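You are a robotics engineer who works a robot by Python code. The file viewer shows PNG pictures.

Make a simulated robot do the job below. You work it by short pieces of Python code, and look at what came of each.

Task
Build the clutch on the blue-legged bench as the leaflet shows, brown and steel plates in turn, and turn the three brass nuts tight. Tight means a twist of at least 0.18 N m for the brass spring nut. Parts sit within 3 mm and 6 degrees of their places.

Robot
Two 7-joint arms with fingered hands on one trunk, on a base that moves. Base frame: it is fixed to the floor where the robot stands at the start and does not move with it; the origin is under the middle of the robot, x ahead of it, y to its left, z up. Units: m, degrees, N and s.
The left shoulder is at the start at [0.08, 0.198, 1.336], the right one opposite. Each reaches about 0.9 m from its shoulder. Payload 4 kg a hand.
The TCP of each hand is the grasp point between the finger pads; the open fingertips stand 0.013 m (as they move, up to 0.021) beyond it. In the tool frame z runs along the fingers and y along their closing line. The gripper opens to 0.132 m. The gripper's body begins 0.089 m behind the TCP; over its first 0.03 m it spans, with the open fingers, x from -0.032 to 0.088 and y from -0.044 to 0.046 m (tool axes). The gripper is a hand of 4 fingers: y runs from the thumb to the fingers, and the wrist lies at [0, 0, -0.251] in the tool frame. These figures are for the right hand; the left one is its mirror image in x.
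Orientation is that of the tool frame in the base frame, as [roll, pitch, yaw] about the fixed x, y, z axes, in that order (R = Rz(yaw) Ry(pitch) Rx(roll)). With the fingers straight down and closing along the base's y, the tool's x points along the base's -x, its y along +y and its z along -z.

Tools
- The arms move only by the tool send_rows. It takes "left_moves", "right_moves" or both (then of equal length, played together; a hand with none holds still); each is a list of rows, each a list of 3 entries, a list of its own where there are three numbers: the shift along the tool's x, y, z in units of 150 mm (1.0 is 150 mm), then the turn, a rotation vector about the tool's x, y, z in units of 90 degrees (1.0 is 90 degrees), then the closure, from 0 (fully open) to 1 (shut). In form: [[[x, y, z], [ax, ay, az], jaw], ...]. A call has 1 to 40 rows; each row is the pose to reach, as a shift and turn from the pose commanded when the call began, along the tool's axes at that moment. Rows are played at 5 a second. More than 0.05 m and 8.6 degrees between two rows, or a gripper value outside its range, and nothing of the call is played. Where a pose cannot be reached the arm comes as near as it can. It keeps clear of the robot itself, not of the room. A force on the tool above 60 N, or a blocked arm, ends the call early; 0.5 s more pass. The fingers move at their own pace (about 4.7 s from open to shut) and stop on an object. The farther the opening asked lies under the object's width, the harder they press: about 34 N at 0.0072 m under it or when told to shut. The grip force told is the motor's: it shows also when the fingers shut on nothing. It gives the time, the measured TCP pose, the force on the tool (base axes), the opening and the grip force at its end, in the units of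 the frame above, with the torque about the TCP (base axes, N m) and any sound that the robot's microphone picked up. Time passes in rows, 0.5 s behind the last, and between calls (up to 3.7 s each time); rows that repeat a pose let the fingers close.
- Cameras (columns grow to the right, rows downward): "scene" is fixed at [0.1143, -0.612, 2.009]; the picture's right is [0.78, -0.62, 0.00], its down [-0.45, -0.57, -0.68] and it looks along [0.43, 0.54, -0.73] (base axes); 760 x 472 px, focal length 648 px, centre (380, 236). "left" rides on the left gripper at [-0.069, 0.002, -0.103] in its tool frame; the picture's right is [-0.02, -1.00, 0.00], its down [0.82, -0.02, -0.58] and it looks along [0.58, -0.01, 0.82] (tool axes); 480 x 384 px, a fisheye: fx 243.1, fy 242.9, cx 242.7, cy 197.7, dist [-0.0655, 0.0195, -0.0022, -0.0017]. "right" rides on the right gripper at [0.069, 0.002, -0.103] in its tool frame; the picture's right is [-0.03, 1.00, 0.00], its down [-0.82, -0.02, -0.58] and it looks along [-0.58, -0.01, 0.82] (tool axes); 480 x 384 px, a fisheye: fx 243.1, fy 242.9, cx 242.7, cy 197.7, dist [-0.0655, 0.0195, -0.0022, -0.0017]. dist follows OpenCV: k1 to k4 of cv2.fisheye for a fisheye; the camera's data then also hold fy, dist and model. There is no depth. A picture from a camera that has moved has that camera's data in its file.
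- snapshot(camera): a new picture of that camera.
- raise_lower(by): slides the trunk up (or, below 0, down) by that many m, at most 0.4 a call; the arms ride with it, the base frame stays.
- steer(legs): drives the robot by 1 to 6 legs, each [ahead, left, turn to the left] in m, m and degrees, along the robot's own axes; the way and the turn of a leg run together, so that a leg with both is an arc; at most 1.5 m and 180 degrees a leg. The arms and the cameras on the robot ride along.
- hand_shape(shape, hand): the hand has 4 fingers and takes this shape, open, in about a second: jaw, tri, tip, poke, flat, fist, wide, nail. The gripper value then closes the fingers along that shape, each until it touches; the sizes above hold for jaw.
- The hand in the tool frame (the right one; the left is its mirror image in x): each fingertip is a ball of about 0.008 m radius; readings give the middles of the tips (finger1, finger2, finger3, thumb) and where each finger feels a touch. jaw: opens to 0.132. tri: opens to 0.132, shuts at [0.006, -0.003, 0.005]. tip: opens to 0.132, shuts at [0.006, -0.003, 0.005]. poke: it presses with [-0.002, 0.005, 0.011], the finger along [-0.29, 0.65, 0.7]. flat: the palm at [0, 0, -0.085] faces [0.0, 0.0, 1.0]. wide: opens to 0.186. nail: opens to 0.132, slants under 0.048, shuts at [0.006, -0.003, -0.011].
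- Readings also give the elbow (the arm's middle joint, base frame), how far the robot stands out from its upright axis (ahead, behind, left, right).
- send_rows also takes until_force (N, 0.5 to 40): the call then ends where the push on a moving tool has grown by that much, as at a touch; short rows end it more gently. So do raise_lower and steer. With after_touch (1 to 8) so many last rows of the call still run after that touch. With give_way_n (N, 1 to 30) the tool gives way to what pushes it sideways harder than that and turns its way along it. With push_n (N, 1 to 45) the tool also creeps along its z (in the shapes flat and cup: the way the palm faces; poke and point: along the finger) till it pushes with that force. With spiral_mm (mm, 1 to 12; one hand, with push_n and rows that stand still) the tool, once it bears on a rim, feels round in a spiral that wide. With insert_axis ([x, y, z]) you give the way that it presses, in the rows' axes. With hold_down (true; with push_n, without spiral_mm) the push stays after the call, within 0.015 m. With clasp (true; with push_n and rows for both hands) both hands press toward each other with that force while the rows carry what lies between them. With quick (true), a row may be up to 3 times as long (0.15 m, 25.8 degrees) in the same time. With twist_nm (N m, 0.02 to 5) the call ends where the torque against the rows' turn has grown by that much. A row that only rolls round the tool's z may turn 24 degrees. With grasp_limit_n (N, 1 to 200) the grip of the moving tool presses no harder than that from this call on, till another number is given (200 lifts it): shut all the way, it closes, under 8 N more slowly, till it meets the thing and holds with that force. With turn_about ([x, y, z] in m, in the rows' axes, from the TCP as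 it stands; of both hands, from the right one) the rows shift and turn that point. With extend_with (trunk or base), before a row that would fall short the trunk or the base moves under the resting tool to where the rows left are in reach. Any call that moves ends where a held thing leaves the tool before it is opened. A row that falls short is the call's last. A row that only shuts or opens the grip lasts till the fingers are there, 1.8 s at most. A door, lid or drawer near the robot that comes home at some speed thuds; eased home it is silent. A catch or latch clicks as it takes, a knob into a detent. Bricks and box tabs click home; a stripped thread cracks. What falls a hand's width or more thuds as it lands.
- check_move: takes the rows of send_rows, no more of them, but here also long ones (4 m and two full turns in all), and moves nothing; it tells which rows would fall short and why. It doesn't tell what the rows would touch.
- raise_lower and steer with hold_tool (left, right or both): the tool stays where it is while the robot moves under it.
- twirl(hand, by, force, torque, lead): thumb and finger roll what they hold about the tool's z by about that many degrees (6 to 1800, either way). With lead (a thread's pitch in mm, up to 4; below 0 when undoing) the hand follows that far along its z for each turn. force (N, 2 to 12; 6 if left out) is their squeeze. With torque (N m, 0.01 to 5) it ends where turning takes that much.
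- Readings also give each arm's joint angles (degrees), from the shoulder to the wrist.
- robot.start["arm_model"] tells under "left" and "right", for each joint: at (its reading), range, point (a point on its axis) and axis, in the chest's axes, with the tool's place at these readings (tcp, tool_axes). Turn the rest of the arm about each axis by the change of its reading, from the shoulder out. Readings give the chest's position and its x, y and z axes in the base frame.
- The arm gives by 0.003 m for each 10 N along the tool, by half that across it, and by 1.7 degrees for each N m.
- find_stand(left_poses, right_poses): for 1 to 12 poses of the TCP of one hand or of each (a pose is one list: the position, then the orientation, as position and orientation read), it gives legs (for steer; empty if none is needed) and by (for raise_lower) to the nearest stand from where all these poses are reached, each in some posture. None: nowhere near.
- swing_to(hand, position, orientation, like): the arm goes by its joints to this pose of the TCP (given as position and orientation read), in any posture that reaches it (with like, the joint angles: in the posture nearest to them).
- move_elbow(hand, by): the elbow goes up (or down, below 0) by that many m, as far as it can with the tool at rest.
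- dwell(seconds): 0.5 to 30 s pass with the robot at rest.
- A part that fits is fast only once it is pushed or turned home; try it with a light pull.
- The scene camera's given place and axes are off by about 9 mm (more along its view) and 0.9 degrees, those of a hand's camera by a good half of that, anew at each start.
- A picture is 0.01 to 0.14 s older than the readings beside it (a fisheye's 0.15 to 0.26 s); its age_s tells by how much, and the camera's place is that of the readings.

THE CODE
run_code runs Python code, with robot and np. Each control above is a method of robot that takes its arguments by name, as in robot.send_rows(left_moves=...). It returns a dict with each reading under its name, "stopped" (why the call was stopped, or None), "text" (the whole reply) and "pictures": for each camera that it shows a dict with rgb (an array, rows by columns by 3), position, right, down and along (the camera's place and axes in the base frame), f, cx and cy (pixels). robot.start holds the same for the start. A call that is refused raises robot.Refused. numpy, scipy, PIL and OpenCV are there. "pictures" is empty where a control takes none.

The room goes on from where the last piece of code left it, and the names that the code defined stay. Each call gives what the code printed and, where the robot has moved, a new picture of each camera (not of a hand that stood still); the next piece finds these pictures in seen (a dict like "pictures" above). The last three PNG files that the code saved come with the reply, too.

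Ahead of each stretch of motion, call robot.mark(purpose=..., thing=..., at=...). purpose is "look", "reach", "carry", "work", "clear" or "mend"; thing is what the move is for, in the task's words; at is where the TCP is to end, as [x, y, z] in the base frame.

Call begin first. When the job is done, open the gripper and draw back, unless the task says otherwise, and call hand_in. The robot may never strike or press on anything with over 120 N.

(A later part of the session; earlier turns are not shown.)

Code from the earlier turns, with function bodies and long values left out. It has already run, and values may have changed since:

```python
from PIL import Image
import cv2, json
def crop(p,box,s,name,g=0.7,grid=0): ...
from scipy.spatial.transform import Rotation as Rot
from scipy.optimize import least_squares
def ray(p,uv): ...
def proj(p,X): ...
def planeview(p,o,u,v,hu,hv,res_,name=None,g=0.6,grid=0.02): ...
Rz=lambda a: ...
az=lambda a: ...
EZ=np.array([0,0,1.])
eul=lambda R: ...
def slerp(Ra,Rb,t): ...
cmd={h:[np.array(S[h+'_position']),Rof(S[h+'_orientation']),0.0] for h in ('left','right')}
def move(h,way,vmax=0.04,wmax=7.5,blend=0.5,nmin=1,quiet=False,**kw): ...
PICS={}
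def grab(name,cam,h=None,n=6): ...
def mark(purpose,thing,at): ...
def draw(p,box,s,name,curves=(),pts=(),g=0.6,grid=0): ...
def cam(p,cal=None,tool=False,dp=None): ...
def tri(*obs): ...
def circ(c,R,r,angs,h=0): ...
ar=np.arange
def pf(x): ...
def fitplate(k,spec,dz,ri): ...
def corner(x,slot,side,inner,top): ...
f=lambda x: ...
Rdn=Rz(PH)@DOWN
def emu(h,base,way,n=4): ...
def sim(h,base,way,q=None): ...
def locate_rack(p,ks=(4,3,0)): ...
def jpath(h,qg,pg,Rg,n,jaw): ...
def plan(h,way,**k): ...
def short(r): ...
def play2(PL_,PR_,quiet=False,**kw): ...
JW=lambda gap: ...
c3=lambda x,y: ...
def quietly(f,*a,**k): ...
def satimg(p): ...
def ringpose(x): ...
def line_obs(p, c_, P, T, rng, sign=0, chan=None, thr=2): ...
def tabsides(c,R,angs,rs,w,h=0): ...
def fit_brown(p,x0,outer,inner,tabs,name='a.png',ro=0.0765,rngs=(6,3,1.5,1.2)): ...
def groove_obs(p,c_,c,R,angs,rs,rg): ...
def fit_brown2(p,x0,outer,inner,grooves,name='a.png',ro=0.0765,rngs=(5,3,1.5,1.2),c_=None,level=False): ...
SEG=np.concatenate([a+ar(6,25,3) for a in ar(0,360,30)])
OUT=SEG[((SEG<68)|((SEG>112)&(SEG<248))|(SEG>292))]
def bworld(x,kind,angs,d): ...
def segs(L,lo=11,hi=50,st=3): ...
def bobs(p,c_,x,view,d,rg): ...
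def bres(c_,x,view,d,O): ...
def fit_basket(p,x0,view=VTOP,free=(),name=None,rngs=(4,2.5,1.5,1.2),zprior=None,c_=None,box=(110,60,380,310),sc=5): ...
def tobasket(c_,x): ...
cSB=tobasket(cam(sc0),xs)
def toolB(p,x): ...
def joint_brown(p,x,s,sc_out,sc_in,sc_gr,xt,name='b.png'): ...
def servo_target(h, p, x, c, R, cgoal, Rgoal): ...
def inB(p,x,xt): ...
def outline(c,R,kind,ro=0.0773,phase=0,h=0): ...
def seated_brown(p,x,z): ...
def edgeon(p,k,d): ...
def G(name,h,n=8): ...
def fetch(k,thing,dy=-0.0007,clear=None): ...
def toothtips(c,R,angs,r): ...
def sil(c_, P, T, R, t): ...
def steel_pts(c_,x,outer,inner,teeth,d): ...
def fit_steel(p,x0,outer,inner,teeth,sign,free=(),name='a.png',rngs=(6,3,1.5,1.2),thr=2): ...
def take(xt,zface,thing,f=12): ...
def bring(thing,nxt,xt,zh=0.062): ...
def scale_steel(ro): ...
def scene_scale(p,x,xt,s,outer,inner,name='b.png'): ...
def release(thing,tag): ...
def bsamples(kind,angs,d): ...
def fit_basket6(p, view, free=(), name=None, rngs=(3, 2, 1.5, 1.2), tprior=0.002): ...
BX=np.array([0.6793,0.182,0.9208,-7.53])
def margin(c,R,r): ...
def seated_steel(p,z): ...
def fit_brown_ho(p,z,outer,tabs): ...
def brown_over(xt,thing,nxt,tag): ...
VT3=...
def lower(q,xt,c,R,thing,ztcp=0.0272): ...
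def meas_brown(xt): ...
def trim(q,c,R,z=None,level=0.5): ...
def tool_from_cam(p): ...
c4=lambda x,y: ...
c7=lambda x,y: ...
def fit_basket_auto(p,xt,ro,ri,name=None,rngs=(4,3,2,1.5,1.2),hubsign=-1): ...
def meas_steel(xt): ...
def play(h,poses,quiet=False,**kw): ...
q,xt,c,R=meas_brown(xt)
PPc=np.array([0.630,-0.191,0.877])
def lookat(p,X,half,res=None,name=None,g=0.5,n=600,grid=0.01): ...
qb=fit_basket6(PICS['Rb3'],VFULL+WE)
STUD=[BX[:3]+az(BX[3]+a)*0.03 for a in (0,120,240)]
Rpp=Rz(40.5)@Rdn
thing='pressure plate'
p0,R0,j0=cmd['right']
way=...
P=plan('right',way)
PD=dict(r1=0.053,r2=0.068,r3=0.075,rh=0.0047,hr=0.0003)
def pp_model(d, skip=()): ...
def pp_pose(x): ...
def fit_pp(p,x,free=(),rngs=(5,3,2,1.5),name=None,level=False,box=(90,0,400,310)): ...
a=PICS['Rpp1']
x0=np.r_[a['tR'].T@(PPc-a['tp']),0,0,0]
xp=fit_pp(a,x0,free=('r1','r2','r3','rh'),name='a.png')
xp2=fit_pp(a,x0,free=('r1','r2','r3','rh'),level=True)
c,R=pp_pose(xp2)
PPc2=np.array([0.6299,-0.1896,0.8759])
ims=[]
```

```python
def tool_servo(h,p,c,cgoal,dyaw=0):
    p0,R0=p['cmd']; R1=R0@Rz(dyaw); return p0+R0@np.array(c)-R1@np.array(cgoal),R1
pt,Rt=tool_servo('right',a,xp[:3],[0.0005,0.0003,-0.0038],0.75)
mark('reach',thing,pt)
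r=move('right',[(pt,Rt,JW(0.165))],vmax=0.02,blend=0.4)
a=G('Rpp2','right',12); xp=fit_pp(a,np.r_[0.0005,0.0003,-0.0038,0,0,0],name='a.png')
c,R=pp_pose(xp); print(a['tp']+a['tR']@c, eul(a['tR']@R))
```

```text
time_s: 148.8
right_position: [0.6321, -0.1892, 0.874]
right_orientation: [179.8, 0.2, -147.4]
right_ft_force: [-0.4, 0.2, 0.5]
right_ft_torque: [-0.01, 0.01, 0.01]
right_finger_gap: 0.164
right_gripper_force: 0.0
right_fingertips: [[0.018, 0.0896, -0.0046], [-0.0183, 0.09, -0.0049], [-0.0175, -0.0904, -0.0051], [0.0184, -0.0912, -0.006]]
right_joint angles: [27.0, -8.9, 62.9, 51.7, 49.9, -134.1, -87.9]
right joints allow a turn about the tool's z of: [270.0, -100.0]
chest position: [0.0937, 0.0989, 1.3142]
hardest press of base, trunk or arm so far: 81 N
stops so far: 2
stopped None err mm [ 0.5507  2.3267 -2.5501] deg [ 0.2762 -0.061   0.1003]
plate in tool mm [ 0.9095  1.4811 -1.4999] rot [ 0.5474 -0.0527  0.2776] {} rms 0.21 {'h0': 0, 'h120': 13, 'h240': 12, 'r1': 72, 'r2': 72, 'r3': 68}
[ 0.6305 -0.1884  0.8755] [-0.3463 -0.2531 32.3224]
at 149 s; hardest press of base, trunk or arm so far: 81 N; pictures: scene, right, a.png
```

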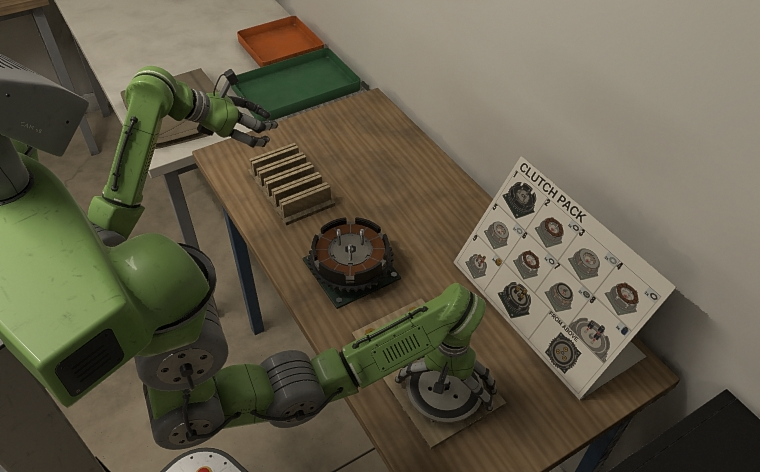

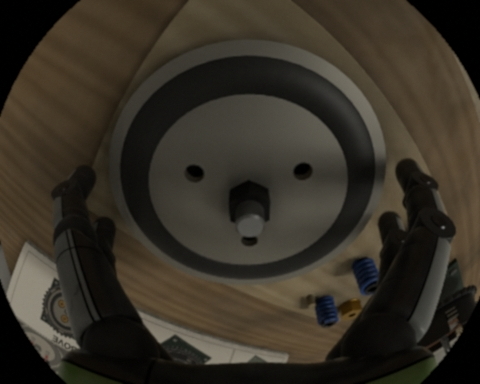

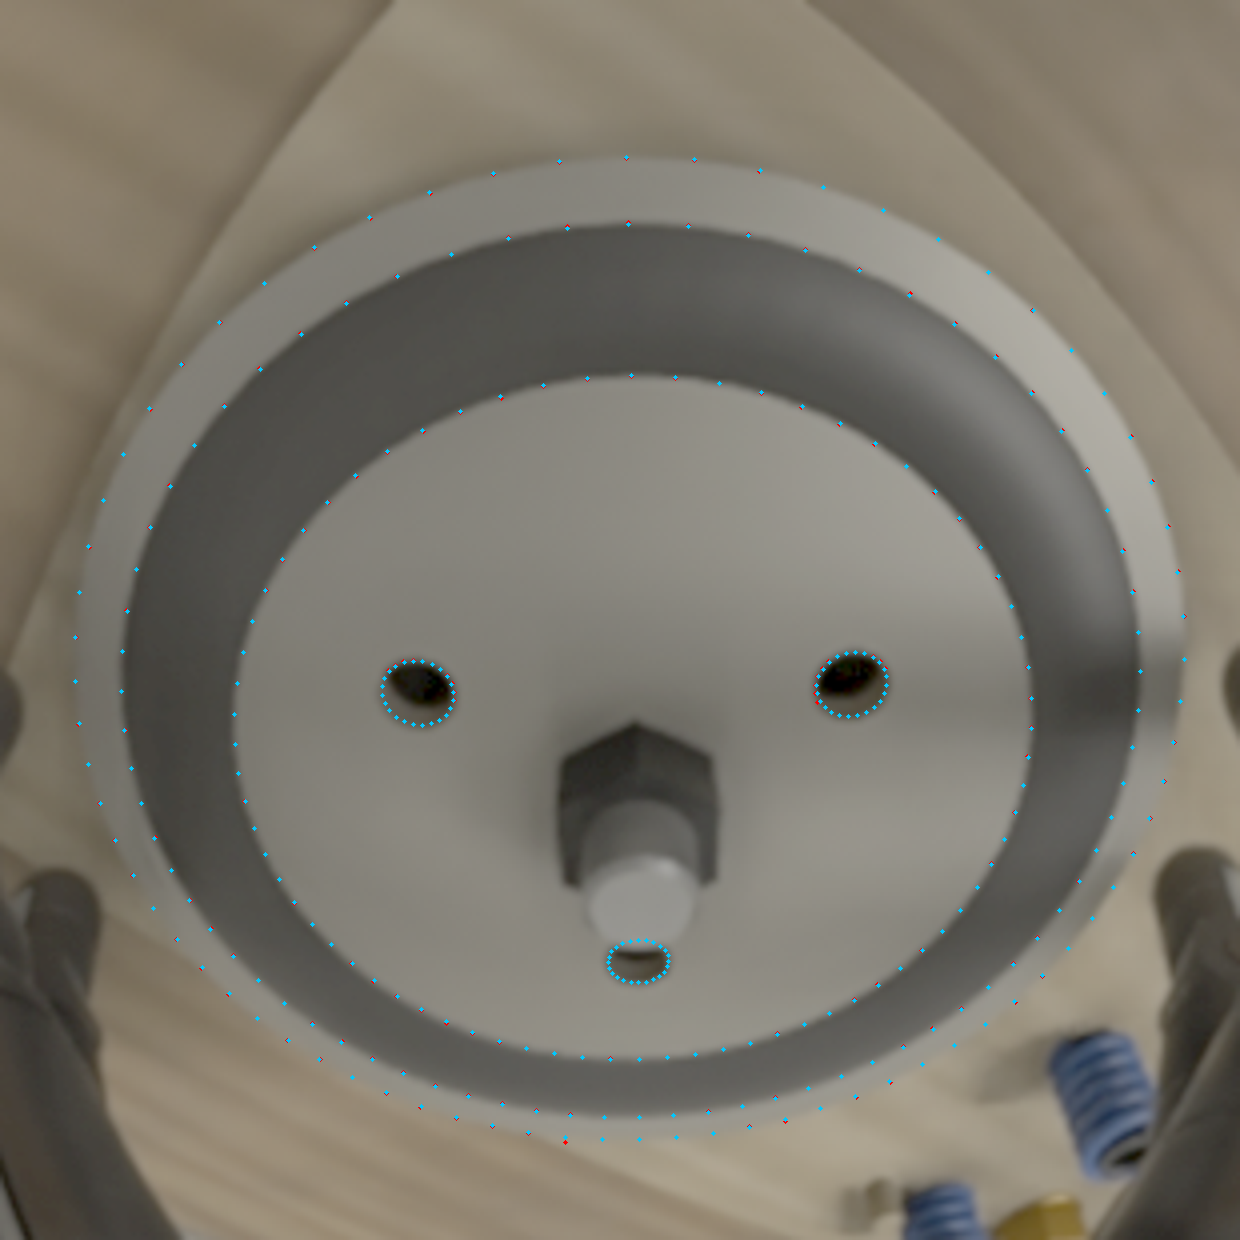

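```python
pt,Rt=tool_servo('right',a,xp[:3],[0.0009,0.0005,-0.0038],0.2)
mark('reach',thing,pt)
r=play('right',[(pt,Rt,JW(0.162)),(pt,Rt,1.0),(pt,Rt,1.0)],grasp_limit_n=18)
a=G('Rpp3','right',12); xp=fit_pp(a,np.r_[0.0009,0.0005,-0.0038,0,0,0],name='a.png')
```

```text
time_s: 150.9
right_position: [0.6321, -0.1893, 0.8726]
right_orientation: [179.8, 0.1, -147.6]
right_ft_force: [0.2, 1.2, 3.9]
right_mean force: [-0.68, 0.41, 3.37]
right_ft_torque: [0.04, 0.1, 0.0]
right_finger_gap: 0.1454
right_gripper_force: 18.0
right_fingertips: [[0.0185, 0.0794, 0.0022], [-0.018, 0.0791, 0.0026], [-0.018, -0.0806, 0.0009], [0.0199, -0.0803, 0.0007]]
right_touch: [[0.0168, 0.0742, -0.0032], [-0.0176, 0.0725, -0.0039], [-0.0168, -0.0741, -0.0054], [0.0181, -0.0749, -0.0039]]
right_joint angles: [27.0, -9.0, 62.8, 51.7, 49.9, -133.8, -87.9]
right joints allow a turn about the tool's z of: [270.0, -100.0]
chest position: [0.0928, 0.0986, 1.3144]
hardest press of base, trunk or arm so far: 81 N
stops so far: 2
stopped None err mm [ 1.0857  1.408  -1.6499] deg [0.2225 0.0225 0.1002]
plate in tool mm [ 1.197  -0.0273 -3.7358] rot [0.4159 0.143  0.2274] {} rms 0.23 {'h0': 0, 'h120': 12, 'h240': 12, 'r1': 72, 'r2': 72, 'r3': 65}
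at 151 s; hardest press of base, trunk or arm so far: 81 N; pictures: scene, right, a.png
```

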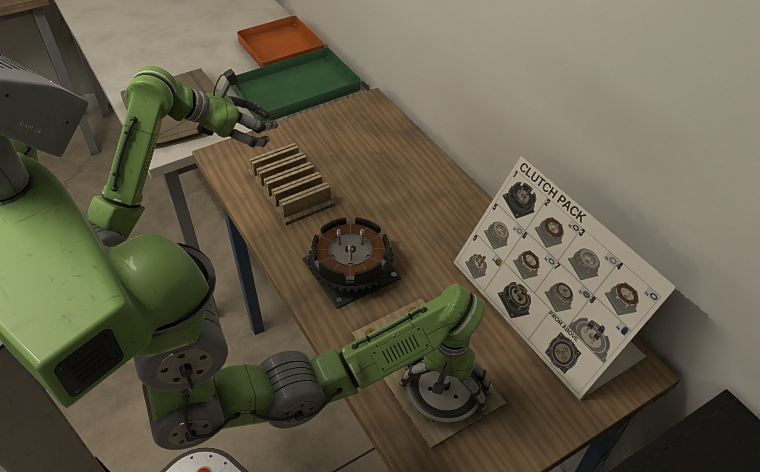

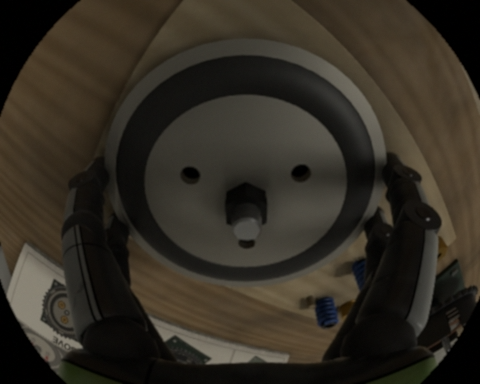

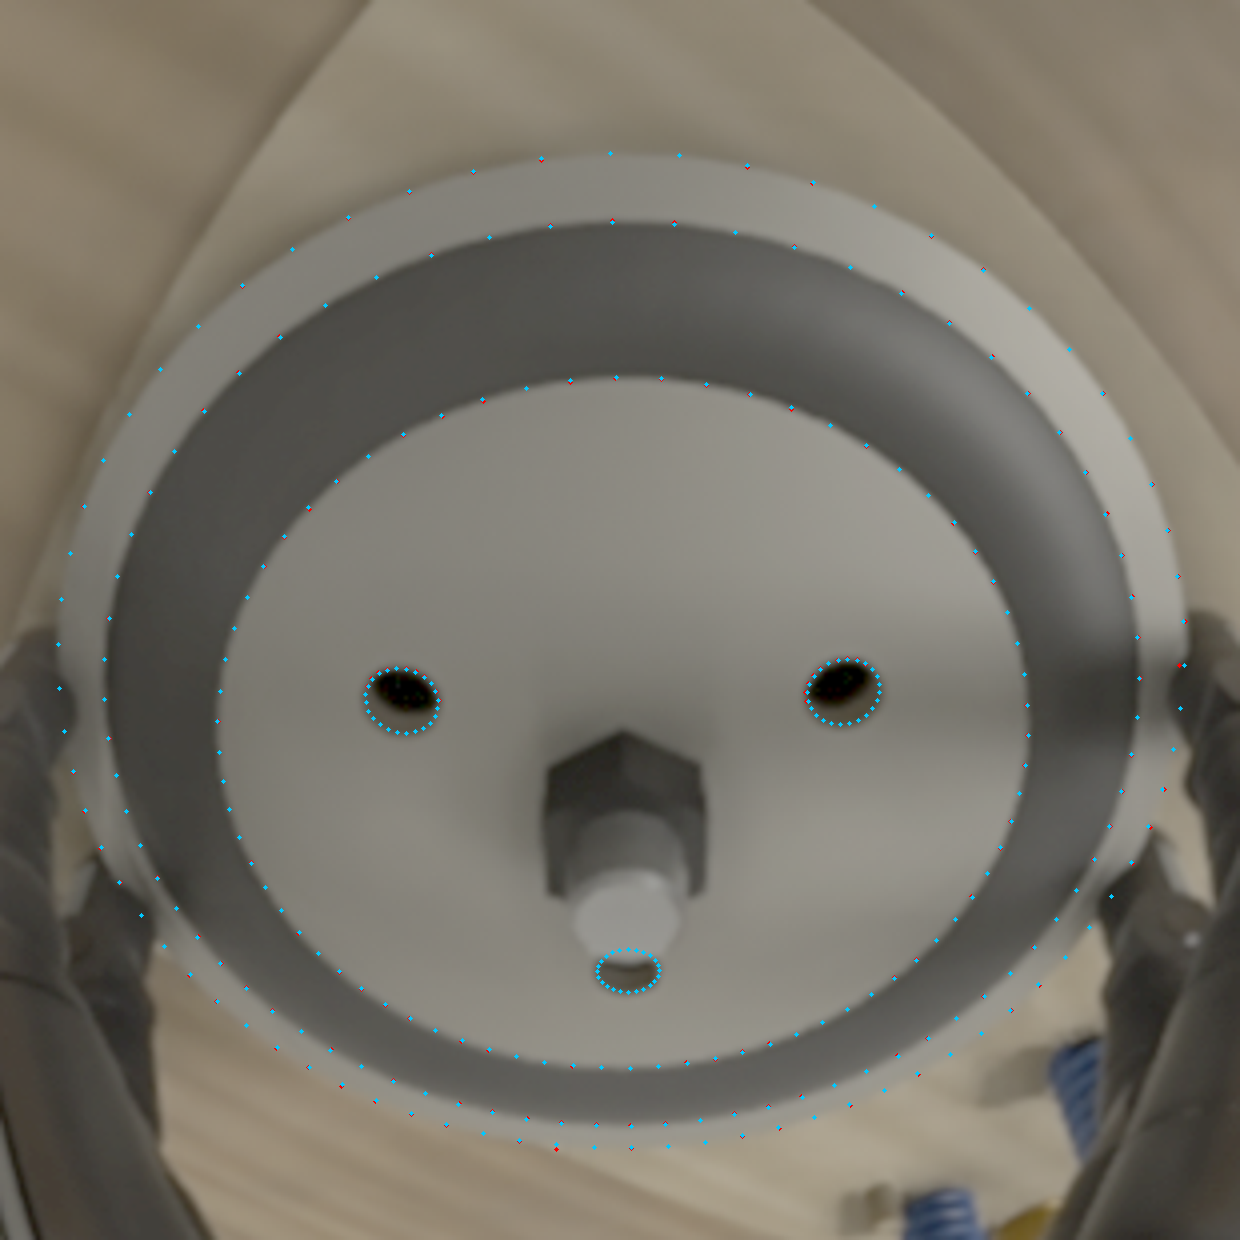

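```python
p0,R0,_=cmd['right']
mark('carry',thing,[BX[0],BX[1],0.948])
r=move('right',[(p0+[0,0,0.028],R0,1.0)],vmax=0.012,blend=0.4)
a=G('Rpp4','right',12); xp=fit_pp(a,xp,name=None)
```

```text
time_s: 152.1
right_position: [0.6315, -0.1906, 0.9003]
right_orientation: [179.9, 0.1, -147.7]
right_ft_force: [0.1, 0.1, -2.1]
right_ft_torque: [0.02, -0.04, 0.04]
right_finger_gap: 0.1447
right_gripper_force: 17.9
right_fingertips: [[0.0185, 0.0794, 0.0022], [-0.018, 0.0791, 0.0026], [-0.018, -0.0806, 0.0009], [0.0192, -0.0795, 0.0009]]
right_touch: [[0.0181, 0.0736, -0.0031], [-0.017, 0.0727, -0.0029], [-0.0164, -0.0737, -0.0038], [0.0182, -0.0749, -0.0026]]
right_joint angles: [27.1, -10.3, 68.3, 50.4, 53.4, -138.9, -84.3]
right joints allow a turn about the tool's z of: [270.0, -100.0]
chest position: [0.0948, 0.0993, 1.3139]
hardest press of base, trunk or arm so far: 81 N
stops so far: 2
stopped None err mm [ 0.4857  0.108  -1.9499] deg [ 0.138  -0.0311  0.0001]
plate in tool mm [ 1.1827 -0.11   -2.9264] rot [ 0.6348 -1.0733  0.3733] {} rms 0.24 {'h0': 0, 'h120': 13, 'h240': 13, 'r1': 72, 'r2': 72, 'r3': 63}
at 152 s; hardest press of base, trunk or arm so far: 81 N; pictures: scene, right
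```

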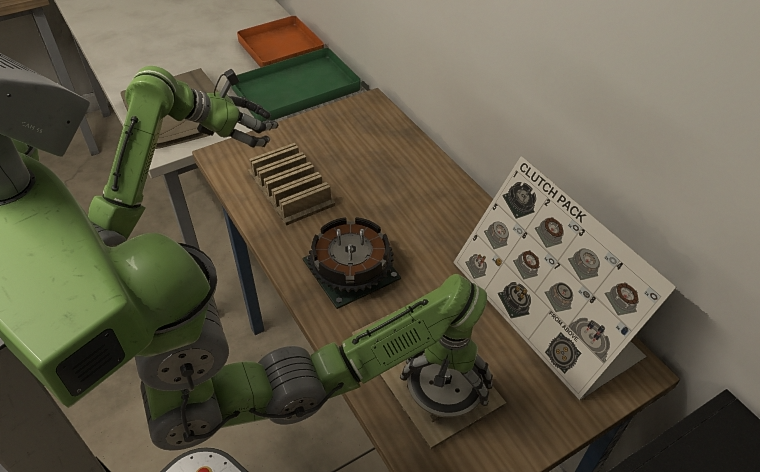

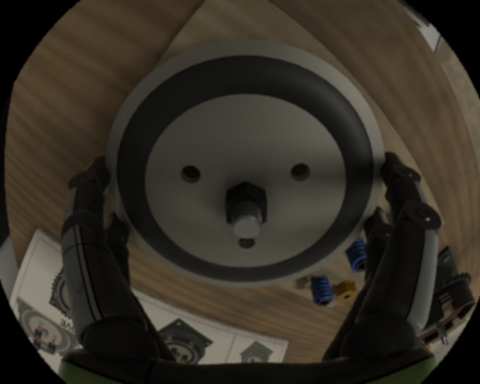

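```python
print(list(PICS)[-16:])
p0,R0,_=cmd['right']
c,R=pp_pose(xp-np.r_[0,0,0,np.radians([0.3,0.15,0])]); Rt=Rz(BX[3])@R.T
Rt=Rot.from_rotvec(np.radians([-0.3,0.3,-0.15])).as_matrix()@Rt
pt=np.array([0.6795,0.182,0.982]); print(eul(Rt))
way=[(np.array([0.636,-0.15,0.965]),slerp(R0,Rt,0.1),1.0),(np.array([0.657,0.01,0.999]),slerp(R0,Rt,0.55),1.0),(np.array([0.678,0.17,0.998]),Rt,1.0),(pt,Rt,1.0)]
for p_,_,_ in plan('right',way,vmax=0.03,blend=0.8): print(p_)
r=move('right',way,vmax=0.03,blend=0.8)
a=G('Rpp5','right',16); xp=fit_pp(a,xp,name=None); b=G('Lpp5','left',12); s=grab('spp5','scene','right',12)
crop(a,(0,0,480,384),3,'a.png',0.5);crop(b,(330,60,480,230),6,'b.png',0.55);crop(s,(300,190,410,300),9,'c.png',0.55)
```

```text
['R26', 'L26', 's26', 'R27', 'L27', 'Rhb3', 'Rob3', 'L28', 'Rb3', 'Lb3', 'sb3', 'sS', 'Rpp1', 'Rpp2', 'Rpp3', 'Rpp4']
[179.9966  -1.482  172.6891]
[ 0.6313 -0.1883  0.906 ]
[ 0.6322 -0.1813  0.9168]
[ 0.6336 -0.1693  0.9343]
[ 0.636  -0.1507  0.9529]
[ 0.6389 -0.1282  0.9667]
[ 0.6423 -0.102   0.9752]
[ 0.646  -0.0741  0.9811]
[ 0.6496 -0.0462  0.987 ]
[ 0.6533 -0.0183  0.9926]
[0.657  0.0097 0.9964]
[0.6607 0.0379 0.9984]
[0.6644 0.0663 0.9986]
[0.6681 0.0947 0.9985]
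[0.6718 0.1231 0.9983]
[0.6753 0.1494 0.9948]
[0.6778 0.1684 0.99  ]
[0.6791 0.1791 0.9852]
[0.6795 0.182  0.982 ]
time_s: 156.4
right_position: [0.6796, 0.1849, 0.9792]
right_orientation: [179.8, -1.3, 173.0]
right_ft_force: [-0.9, 0.7, -3.0]
right_ft_torque: [0.01, 0.0, 0.01]
right_finger_gap: 0.1428
right_gripper_force: 17.9
right_fingertips: [[0.0185, 0.0794, 0.0022], [-0.018, 0.0791, 0.0026], [-0.0177, -0.0787, 0.0017], [0.0198, -0.0789, 0.0021]]
right_touch: [[0.0163, 0.0739, -0.0003], [-0.0174, 0.0739, -0.0013], [-0.0168, -0.0736, -0.0038], [0.0176, -0.0748, -0.0024]]
right_joint angles: [-17.0, 22.9, 68.4, 11.7, 48.3, -130.6, -6.5]
right joints allow a turn about the tool's z of: [180.0, -190.0]
chest position: [0.0958, 0.0989, 1.3132]
hardest press of base, trunk or arm so far: 81 N
stops so far: 2
stopped None err mm [ 0.1  2.9 -2.8] deg [ 0.1724 -0.2051  0.3062]
plate in tool mm [ 1.0227  0.5388 -1.5273] rot [ 1.4622 -2.0155  0.1342] {} rms 0.25 {'h0': 0, 'h120': 13, 'h240': 12, 'r1': 72, 'r2': 72, 'r3': 60}
at 156 s; hardest press of base, trunk or arm so far: 81 N; pictures: scene, right, a.png, b.png, c.png
```

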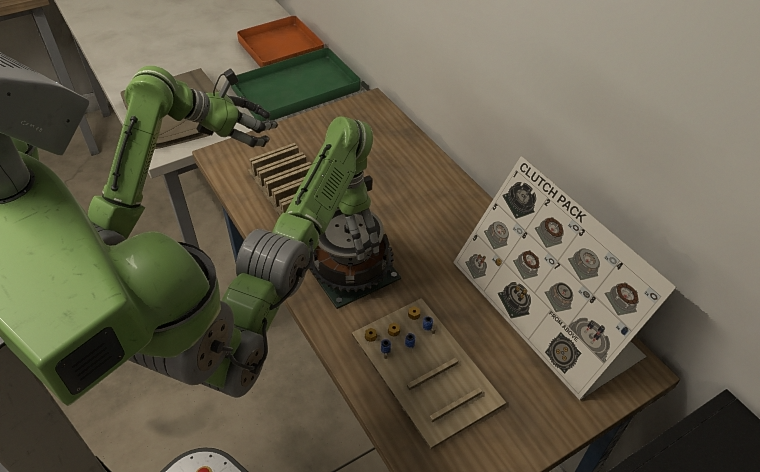

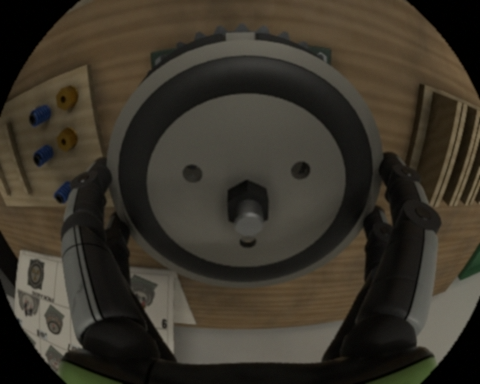

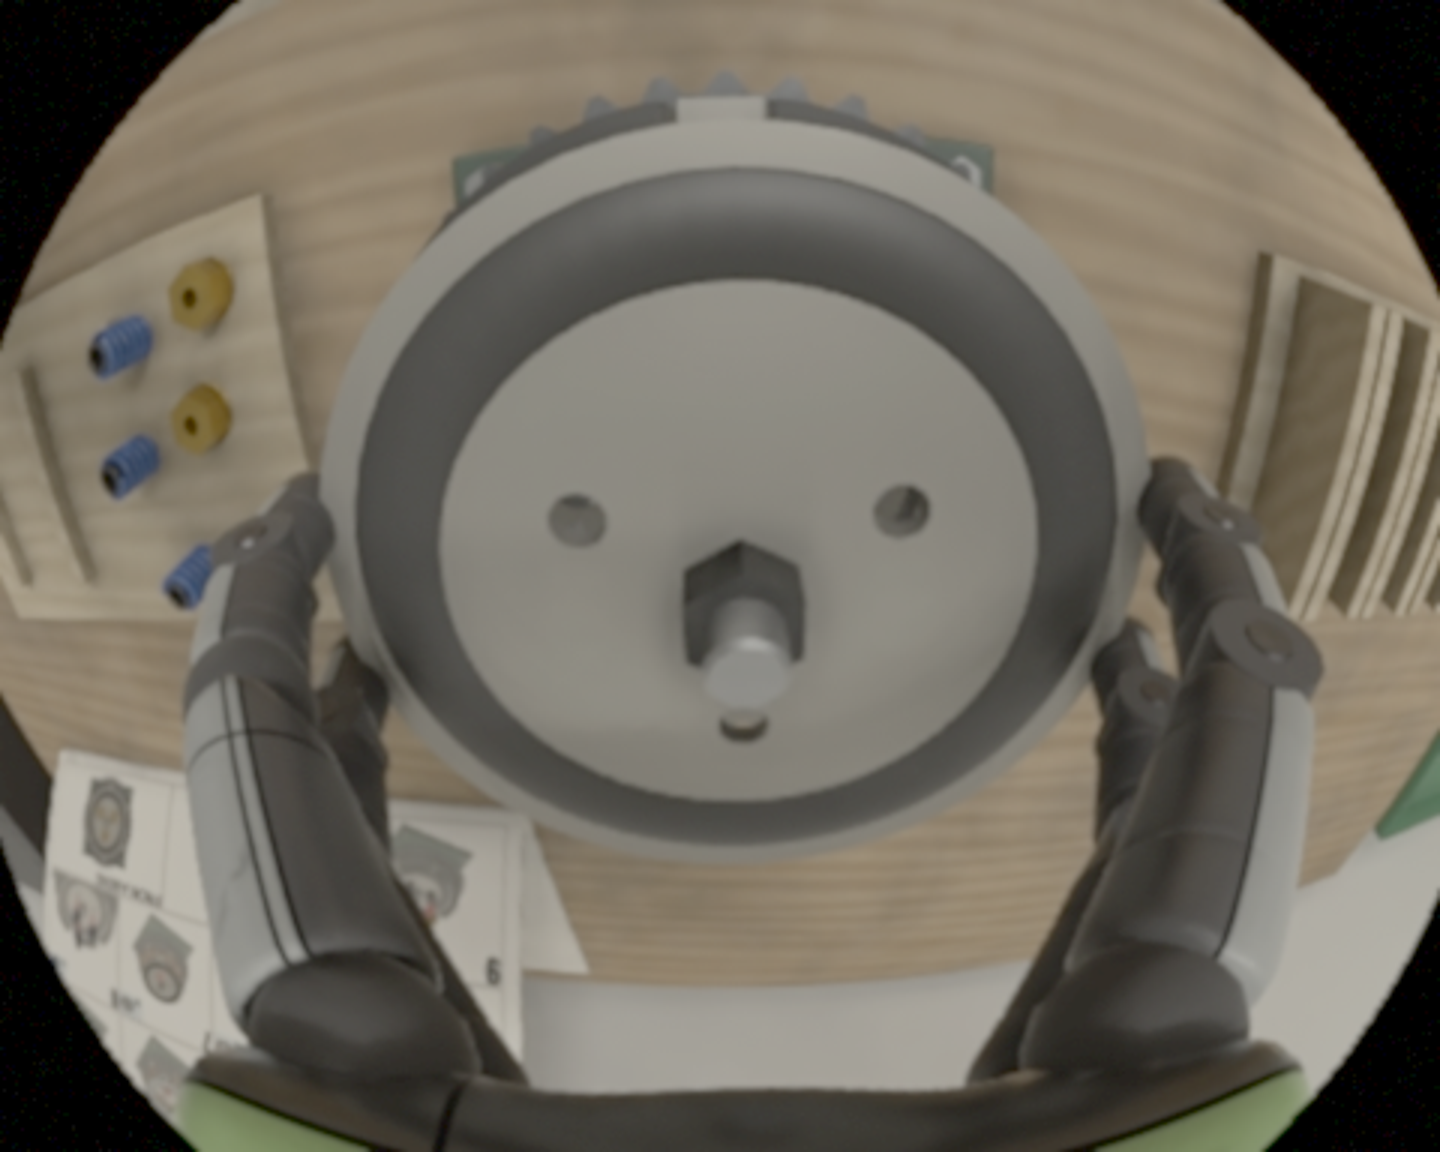

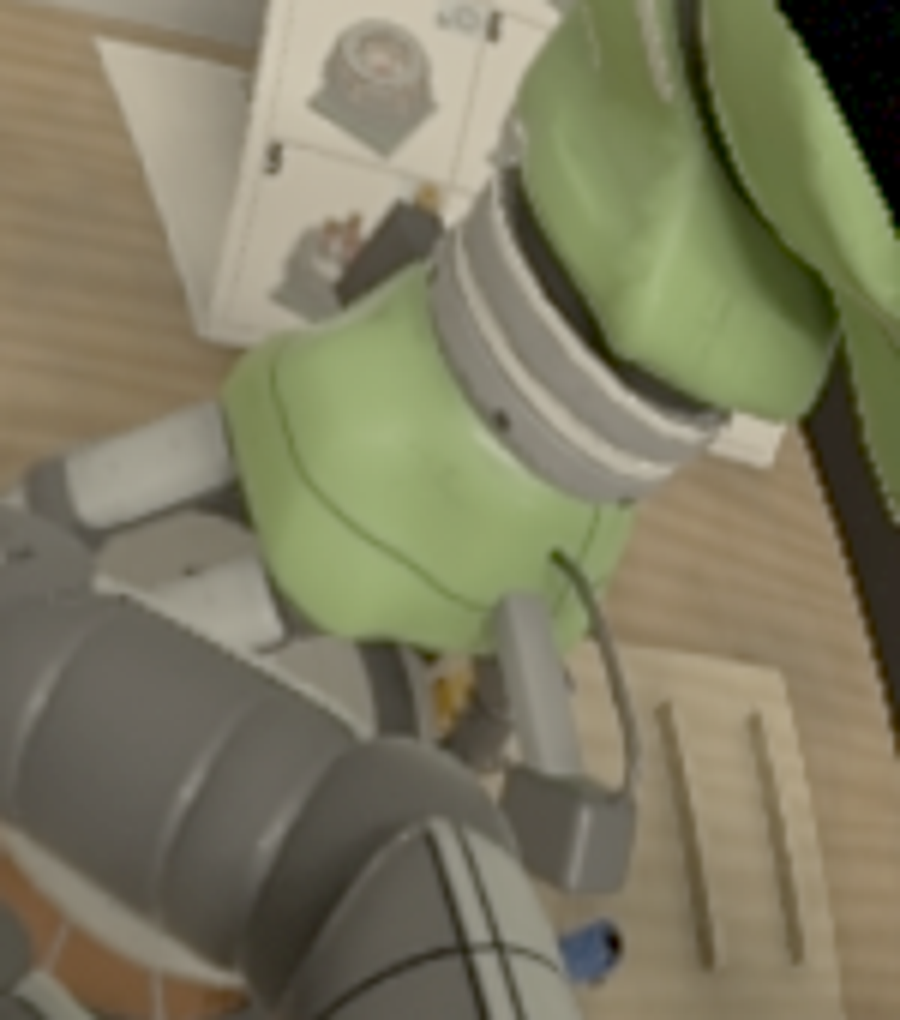

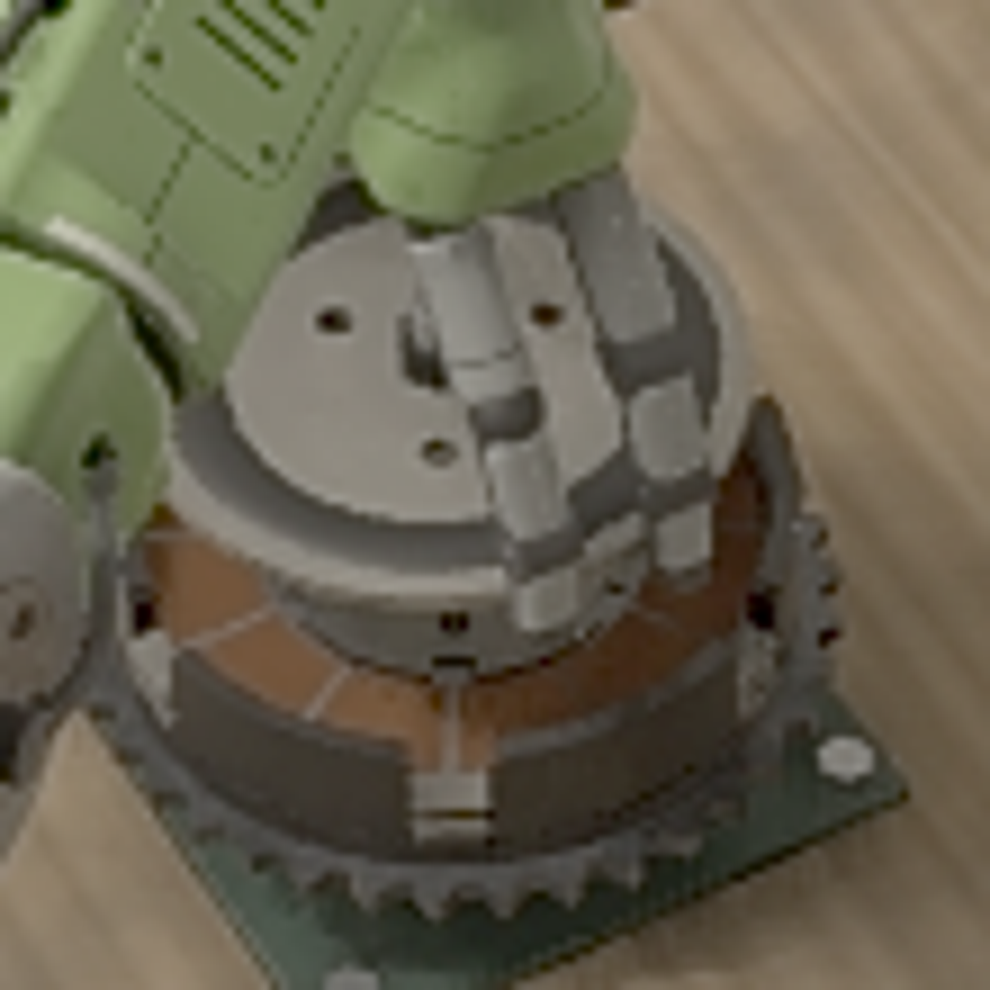

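```python
from scipy.ndimage import gaussian_filter
qo=fit_basket6(PICS['Rob3'],VT3) if False else None
xo=fit_brown2(PICS['Rob3'],xt[:6],OUT,SEG,ar(0,360,30),ro=0.0773,name=None)
qo=fit_basket_auto(PICS['Rob3'],xo,0.088,0.05,name='b.png')
def hp(p):
    g=np.log(p['f32'].mean(-1)+8); g=g-gaussian_filter(g,5); return g
def handmask(p,rpl=0.092):
    c_=cam(p,tool=True); m=np.full((384,480),255,np.uint8)
    cv2.fillPoly(m,[np.int32(proj(c_,circ(np.zeros(3),np.eye(3),rpl,ar(0,360,5))))],0)
    cv2.fillPoly(m,[np.int32([[45,175],[100,148],[140,200],[140,280],[185,355],[320,355],[360,280],[360,200],[385,145],[440,170],[462,225],[440,384],[45,384],[72,340],[45,240]])],0)
    Y,X=np.mgrid[:384,:480]; m[np.hypot(X-242,Y-197)>245]=0; return m
def track(ref,oth,pts,z=0.86):
    Y,X=np.mgrid[:384,:480]; cr,co=cam(ref),cam(oth)
    def mp(uv):
        d=ray(cr,uv); t=np.clip((z-cr['position'][2])/np.minimum(d[:,2],-1e-3),0,0.45); return proj(co,cr['position']+d*t[:,None])
    uv=mp(np.c_[X.ravel(),Y.ravel()]).astype(np.float32); w=dict(f32=cv2.remap(oth['f32'].astype(np.float32),uv[:,0].reshape(384,480),uv[:,1].reshape(384,480),cv2.INTER_CUBIC).clip(0,255))
    A,B=[np.clip(128+hp(x)*250,0,255).astype(np.uint8) for x in(ref,w)]
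    kw=dict(winSize=(13,13),maxLevel=1,criteria=(3,50,0.002))
    p1,st,er=cv2.calcOpticalFlowPyrLK(A,B,pts.astype(np.float32),None,**kw); p2,st2,_=cv2.calcOpticalFlowPyrLK(B,A,p1,None,**kw)
    ncc=np.array([np.corrcoef(cv2.getRectSubPix(A,(13,13),tuple(map(float,u))).ravel(),cv2.getRectSubPix(B,(13,13),tuple(map(float,np.clip(v,0,[479,383])))).ravel())[0,1] for u,v in zip(pts,p1)])
    return mp(p1),(st.ravel()>0)&(np.linalg.norm(p2-pts,axis=1)<0.2)&(ncc>0.93)
A=np.clip(128+hp(qo)*250,0,255).astype(np.uint8)
FP=cv2.goodFeaturesToTrack(A,300,0.01,6,mask=cv2.erode(handmask(qo,0.082),np.ones((9,9),np.uint8)),blockSize=7).reshape(-1,2)
ub,kb=track(qo,qb,FP); up,kp=track(qo,PICS['Rpp5'],FP); k=kb&kp; print(len(FP),kb.sum(),kp.sum(),k.sum())
T_=[tri((cam(qo),u),(cam(qb),v)) for u,v in zip(FP[k],ub[k])]; FX=np.array([t[0] for t in T_]); print('tri resid',np.mean([t[1] for t in T_]),np.percentile(FX[:,2],[5,25,50,75,95]))
FX=cam(qo)['position']+ray(cam(qo),FP[k])*np.linalg.norm(FX-cam(qo)['position'],axis=1)[:,None]; FU=FP[k]
def locate(p,name=None):
    u,k=track(qo,p,FU)
    s=least_squares(lambda y:(proj(cam(p,dp=y),FX[k])-u[k]).ravel(),np.zeros(6),loss='soft_l1',f_scale=0.15,x_scale=0.001); y=s.x
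    q=dict(p); q['tp']=p['tp']+y[:3]; q['tR']=Rot.from_rotvec(y[3:6]).as_matrix()@p['tR']
    sd=np.sqrt(np.diag(np.linalg.inv(s.jac.T@s.jac)))*np.std(s.fun)
    print('locate',k.sum(),y[:3]*1e3,np.degrees(y[3:]),'rms %.2f'%np.std(s.fun),'sd',sd[:3]*1e3,'| vs cmd',(q['tp']-p['cmd'][0])*1e3,Rot.from_matrix(q['tR']@p['cmd'][1].T).as_rotvec(degrees=True))
    if name: draw(p,(0,0,480,384),3,name,curves=[proj(cam(q),circ(BX[:3],Rz(BX[3]),0.0859,ar(130,231,2),0.016))]+[proj(cam(q),circ(s_,np.eye(3),0.0028,ar(0,361,20),0.047)) for s_ in STUD],pts=[u[k]],g=0.5)
    return q
def ppB(q,xp):
    tp,tR=toolB(q,BX); c,R=pp_pose(xp); c,R=tp+tR@c,tR@R; print('pp in basket',c*1e3,Rot.from_matrix(R).as_rotvec(degrees=True),'tcp',tp*1e3); return c,R
q=locate(PICS['Rpp5'],'a.png'); c,R=ppB(q,xp)
_=locate(PICS['Rb3'])
```

```text
face centre mm [ 1.6863  0.6359 -1.4613] rot deg [0.1579 0.4449 0.2384] ri [50.7077] rms 0.26970288570966
tool corr [-1.2874  2.7294  1.766 ] [ 0.5178  0.1492 -0.0337] rms 0.27 {'tin': 25, 'hex': 18, 'tout': 24, 'hub': 21, 'cen': 18, 'ns': 6, 'slot': 13, 'wend': 0} | vs cmd [-0.0392  2.3134 -0.4615] [ 0.6117  0.0856 -0.0232]
143 57 97 52
tri resid 0.6971153846153846 [0.8388 0.8475 0.8577 0.8745 0.9676]
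locate 52 [-0.2585 -0.0274  0.8918] [-0.0147  0.4307 -0.0457] rms 0.21 sd [0.1426 0.1841 0.0893] | vs cmd [-0.1585  2.8726 -1.9082] [0.1587 0.2256 0.2599]
pp in basket [-1.3159  3.3803 60.8505] [-1.3302 -0.2954  0.366 ] tcp [-0.3353  2.8533 59.2918]
locate 52 [-0.6942  0.1775  0.1209] [ 0.0723 -0.1958  0.0287] rms 0.24 sd [0.1987 0.258  0.1286] | vs cmd [-0.4949  0.2852 -1.2748] [ 0.4109 -0.3429  0.1581]
at 156 s; hardest press of base, trunk or arm so far: 81 N; pictures: b.png, a.png
```

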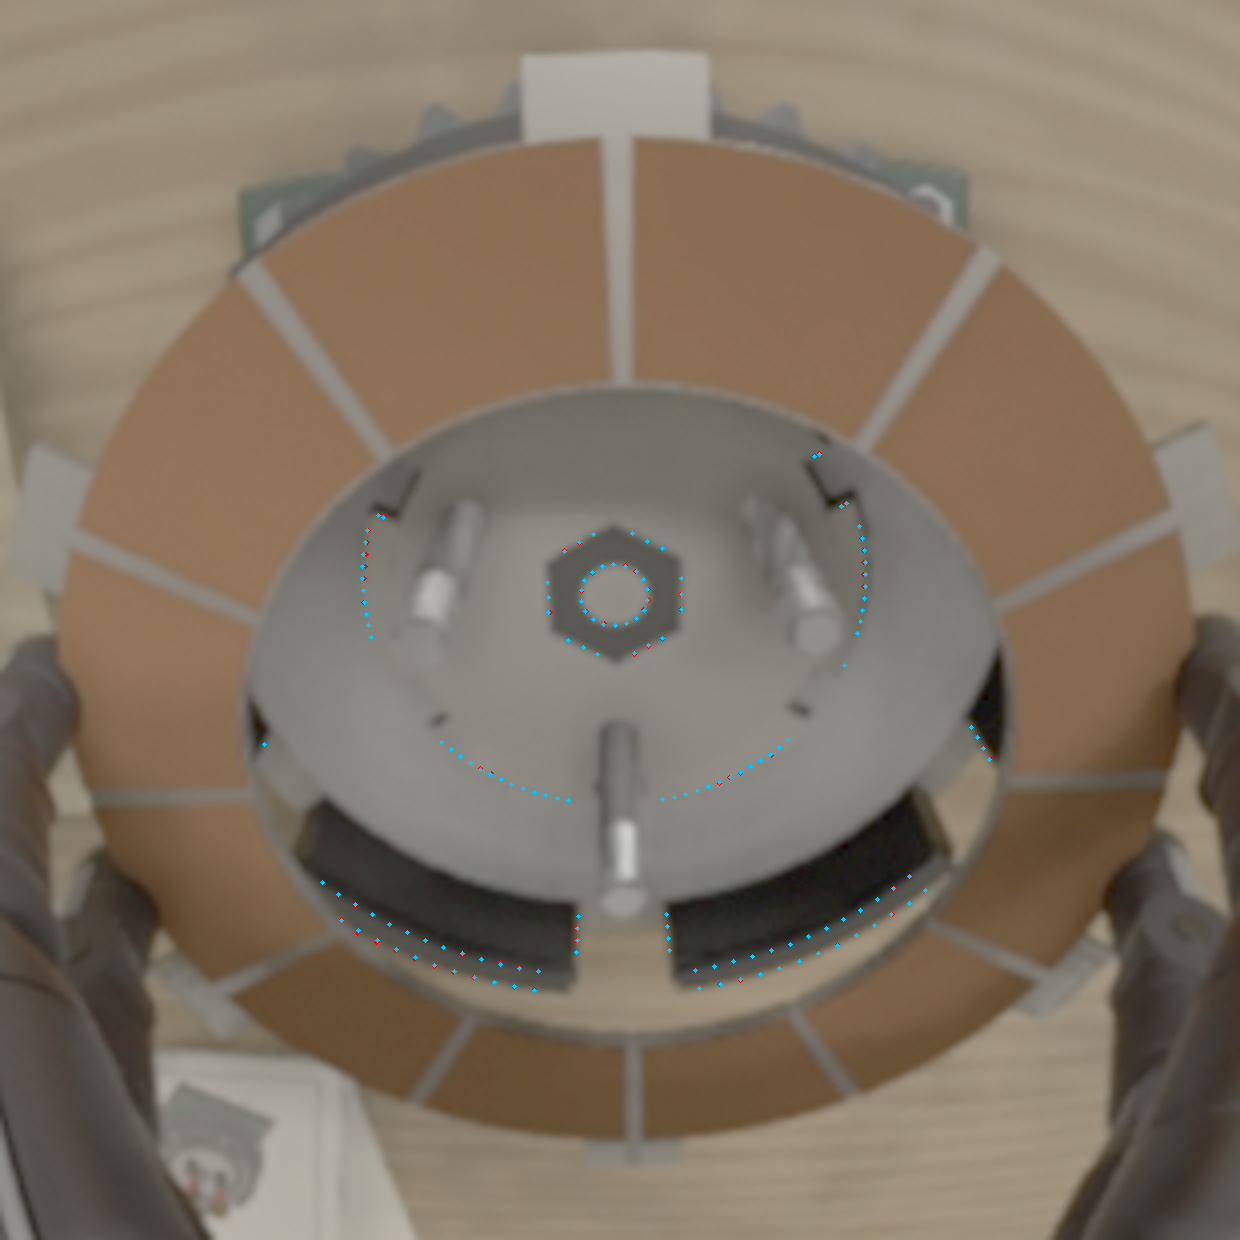

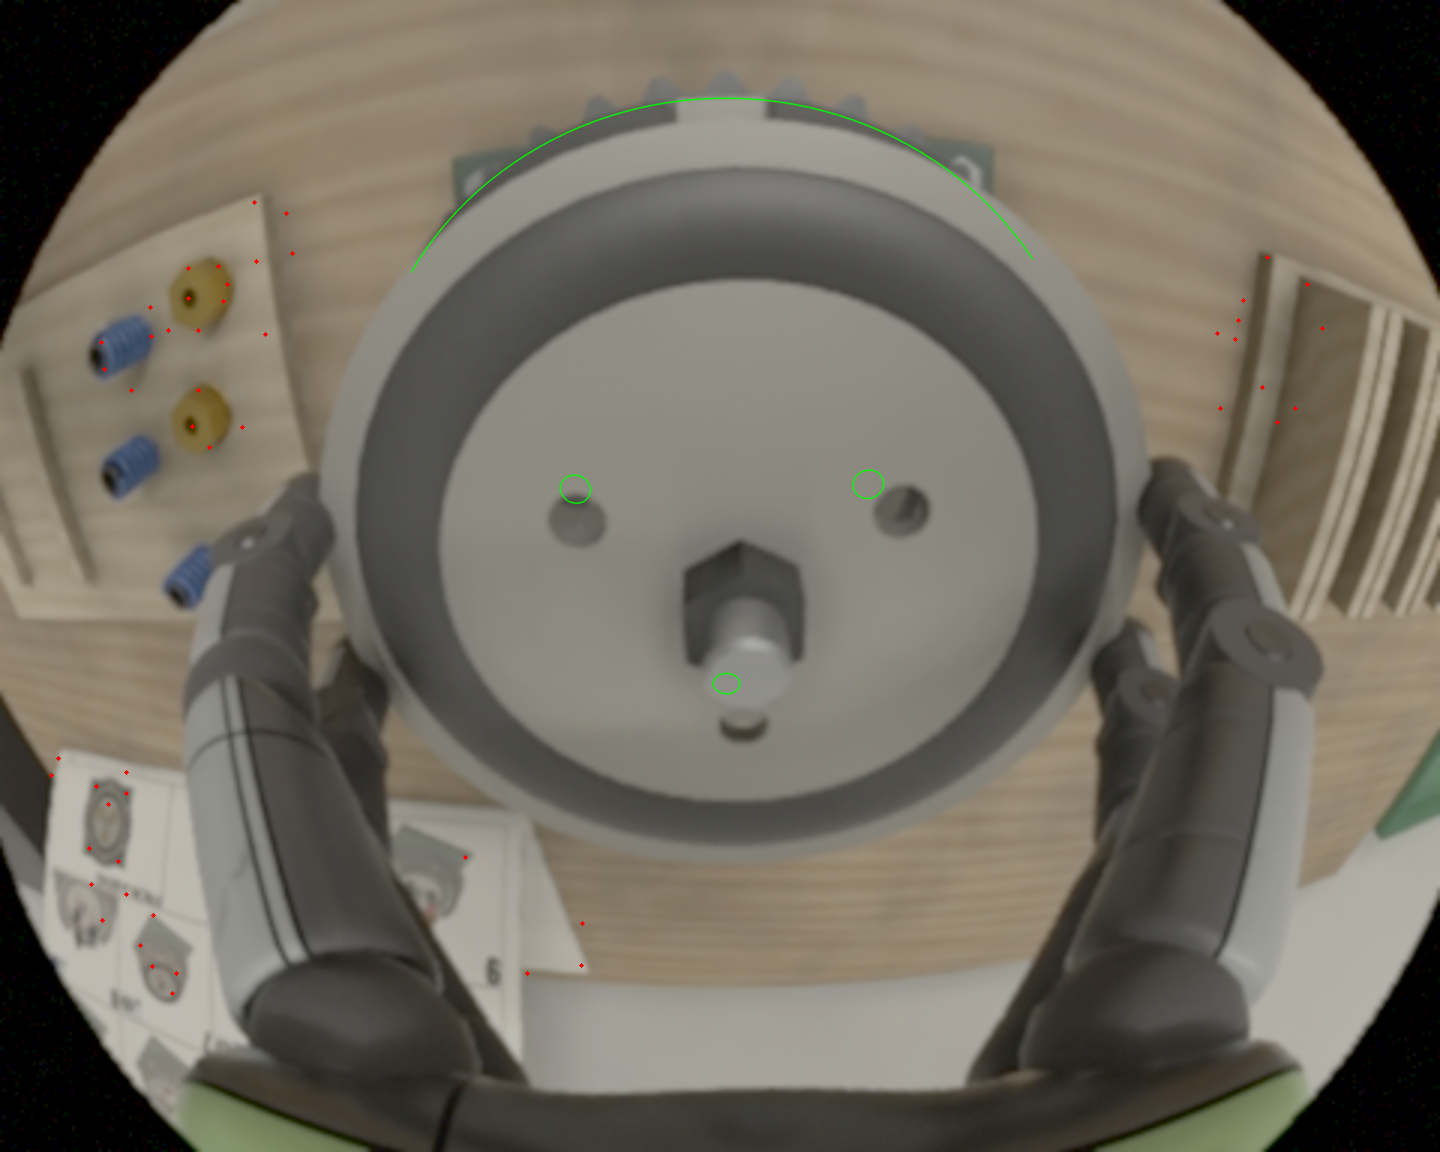

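```python
ims=[]
for p_ in (q,qo,qb):
    o=BX[:3]+az(BX[3]+180)*0.08+EZ*0.016
    im=planeview(cam(p_),o,az(BX[3]+90),az(BX[3]+180),0.07,0.02,0.0001,None,0.5,0.01)
    cv2.circle(im,(700,200+800),859,(0,255,0),1)
    for s_ in(-1,1): cv2.line(im,(700+s_*101,100),(700+s_*101,130),(255,0,0),1)
    ims.append(im)
Image.fromarray(np.vstack(ims)).save('a.png')
# scene check
print(cSB.keys(), cSB['position'])
s=PICS['spp5']; H=[c+R@(az(b)*0.03) for b in(0,120,240)]
def toW(X): return BX[:3]+np.atleast_2d(X)@Rz(BX[3]).T
cS=cSB
W_=toW if cSB['position'][2]>1.5 else (lambda X:X)
draw(s,(310,205,395,285),14,'b.png',curves=[proj(cS,W_(circ(h_,R,0.0044,ar(0,361,20)))) for h_ in H]+[proj(cS,W_(circ(c,R,r_,ar(0,361,4)))) for r_ in(0.0521,0.0686,0.076)],g=0.55);
```

```text
dict_keys(['position', 'right', 'down', 'along', 'f', 'cx', 'cy', 'age_s', 'rgb', 'f32', 'sd']) [-0.4587 -0.8618  1.0942]
at 156 s; hardest press of base, trunk or arm so far: 81 N; pictures: a.png, b.png
```

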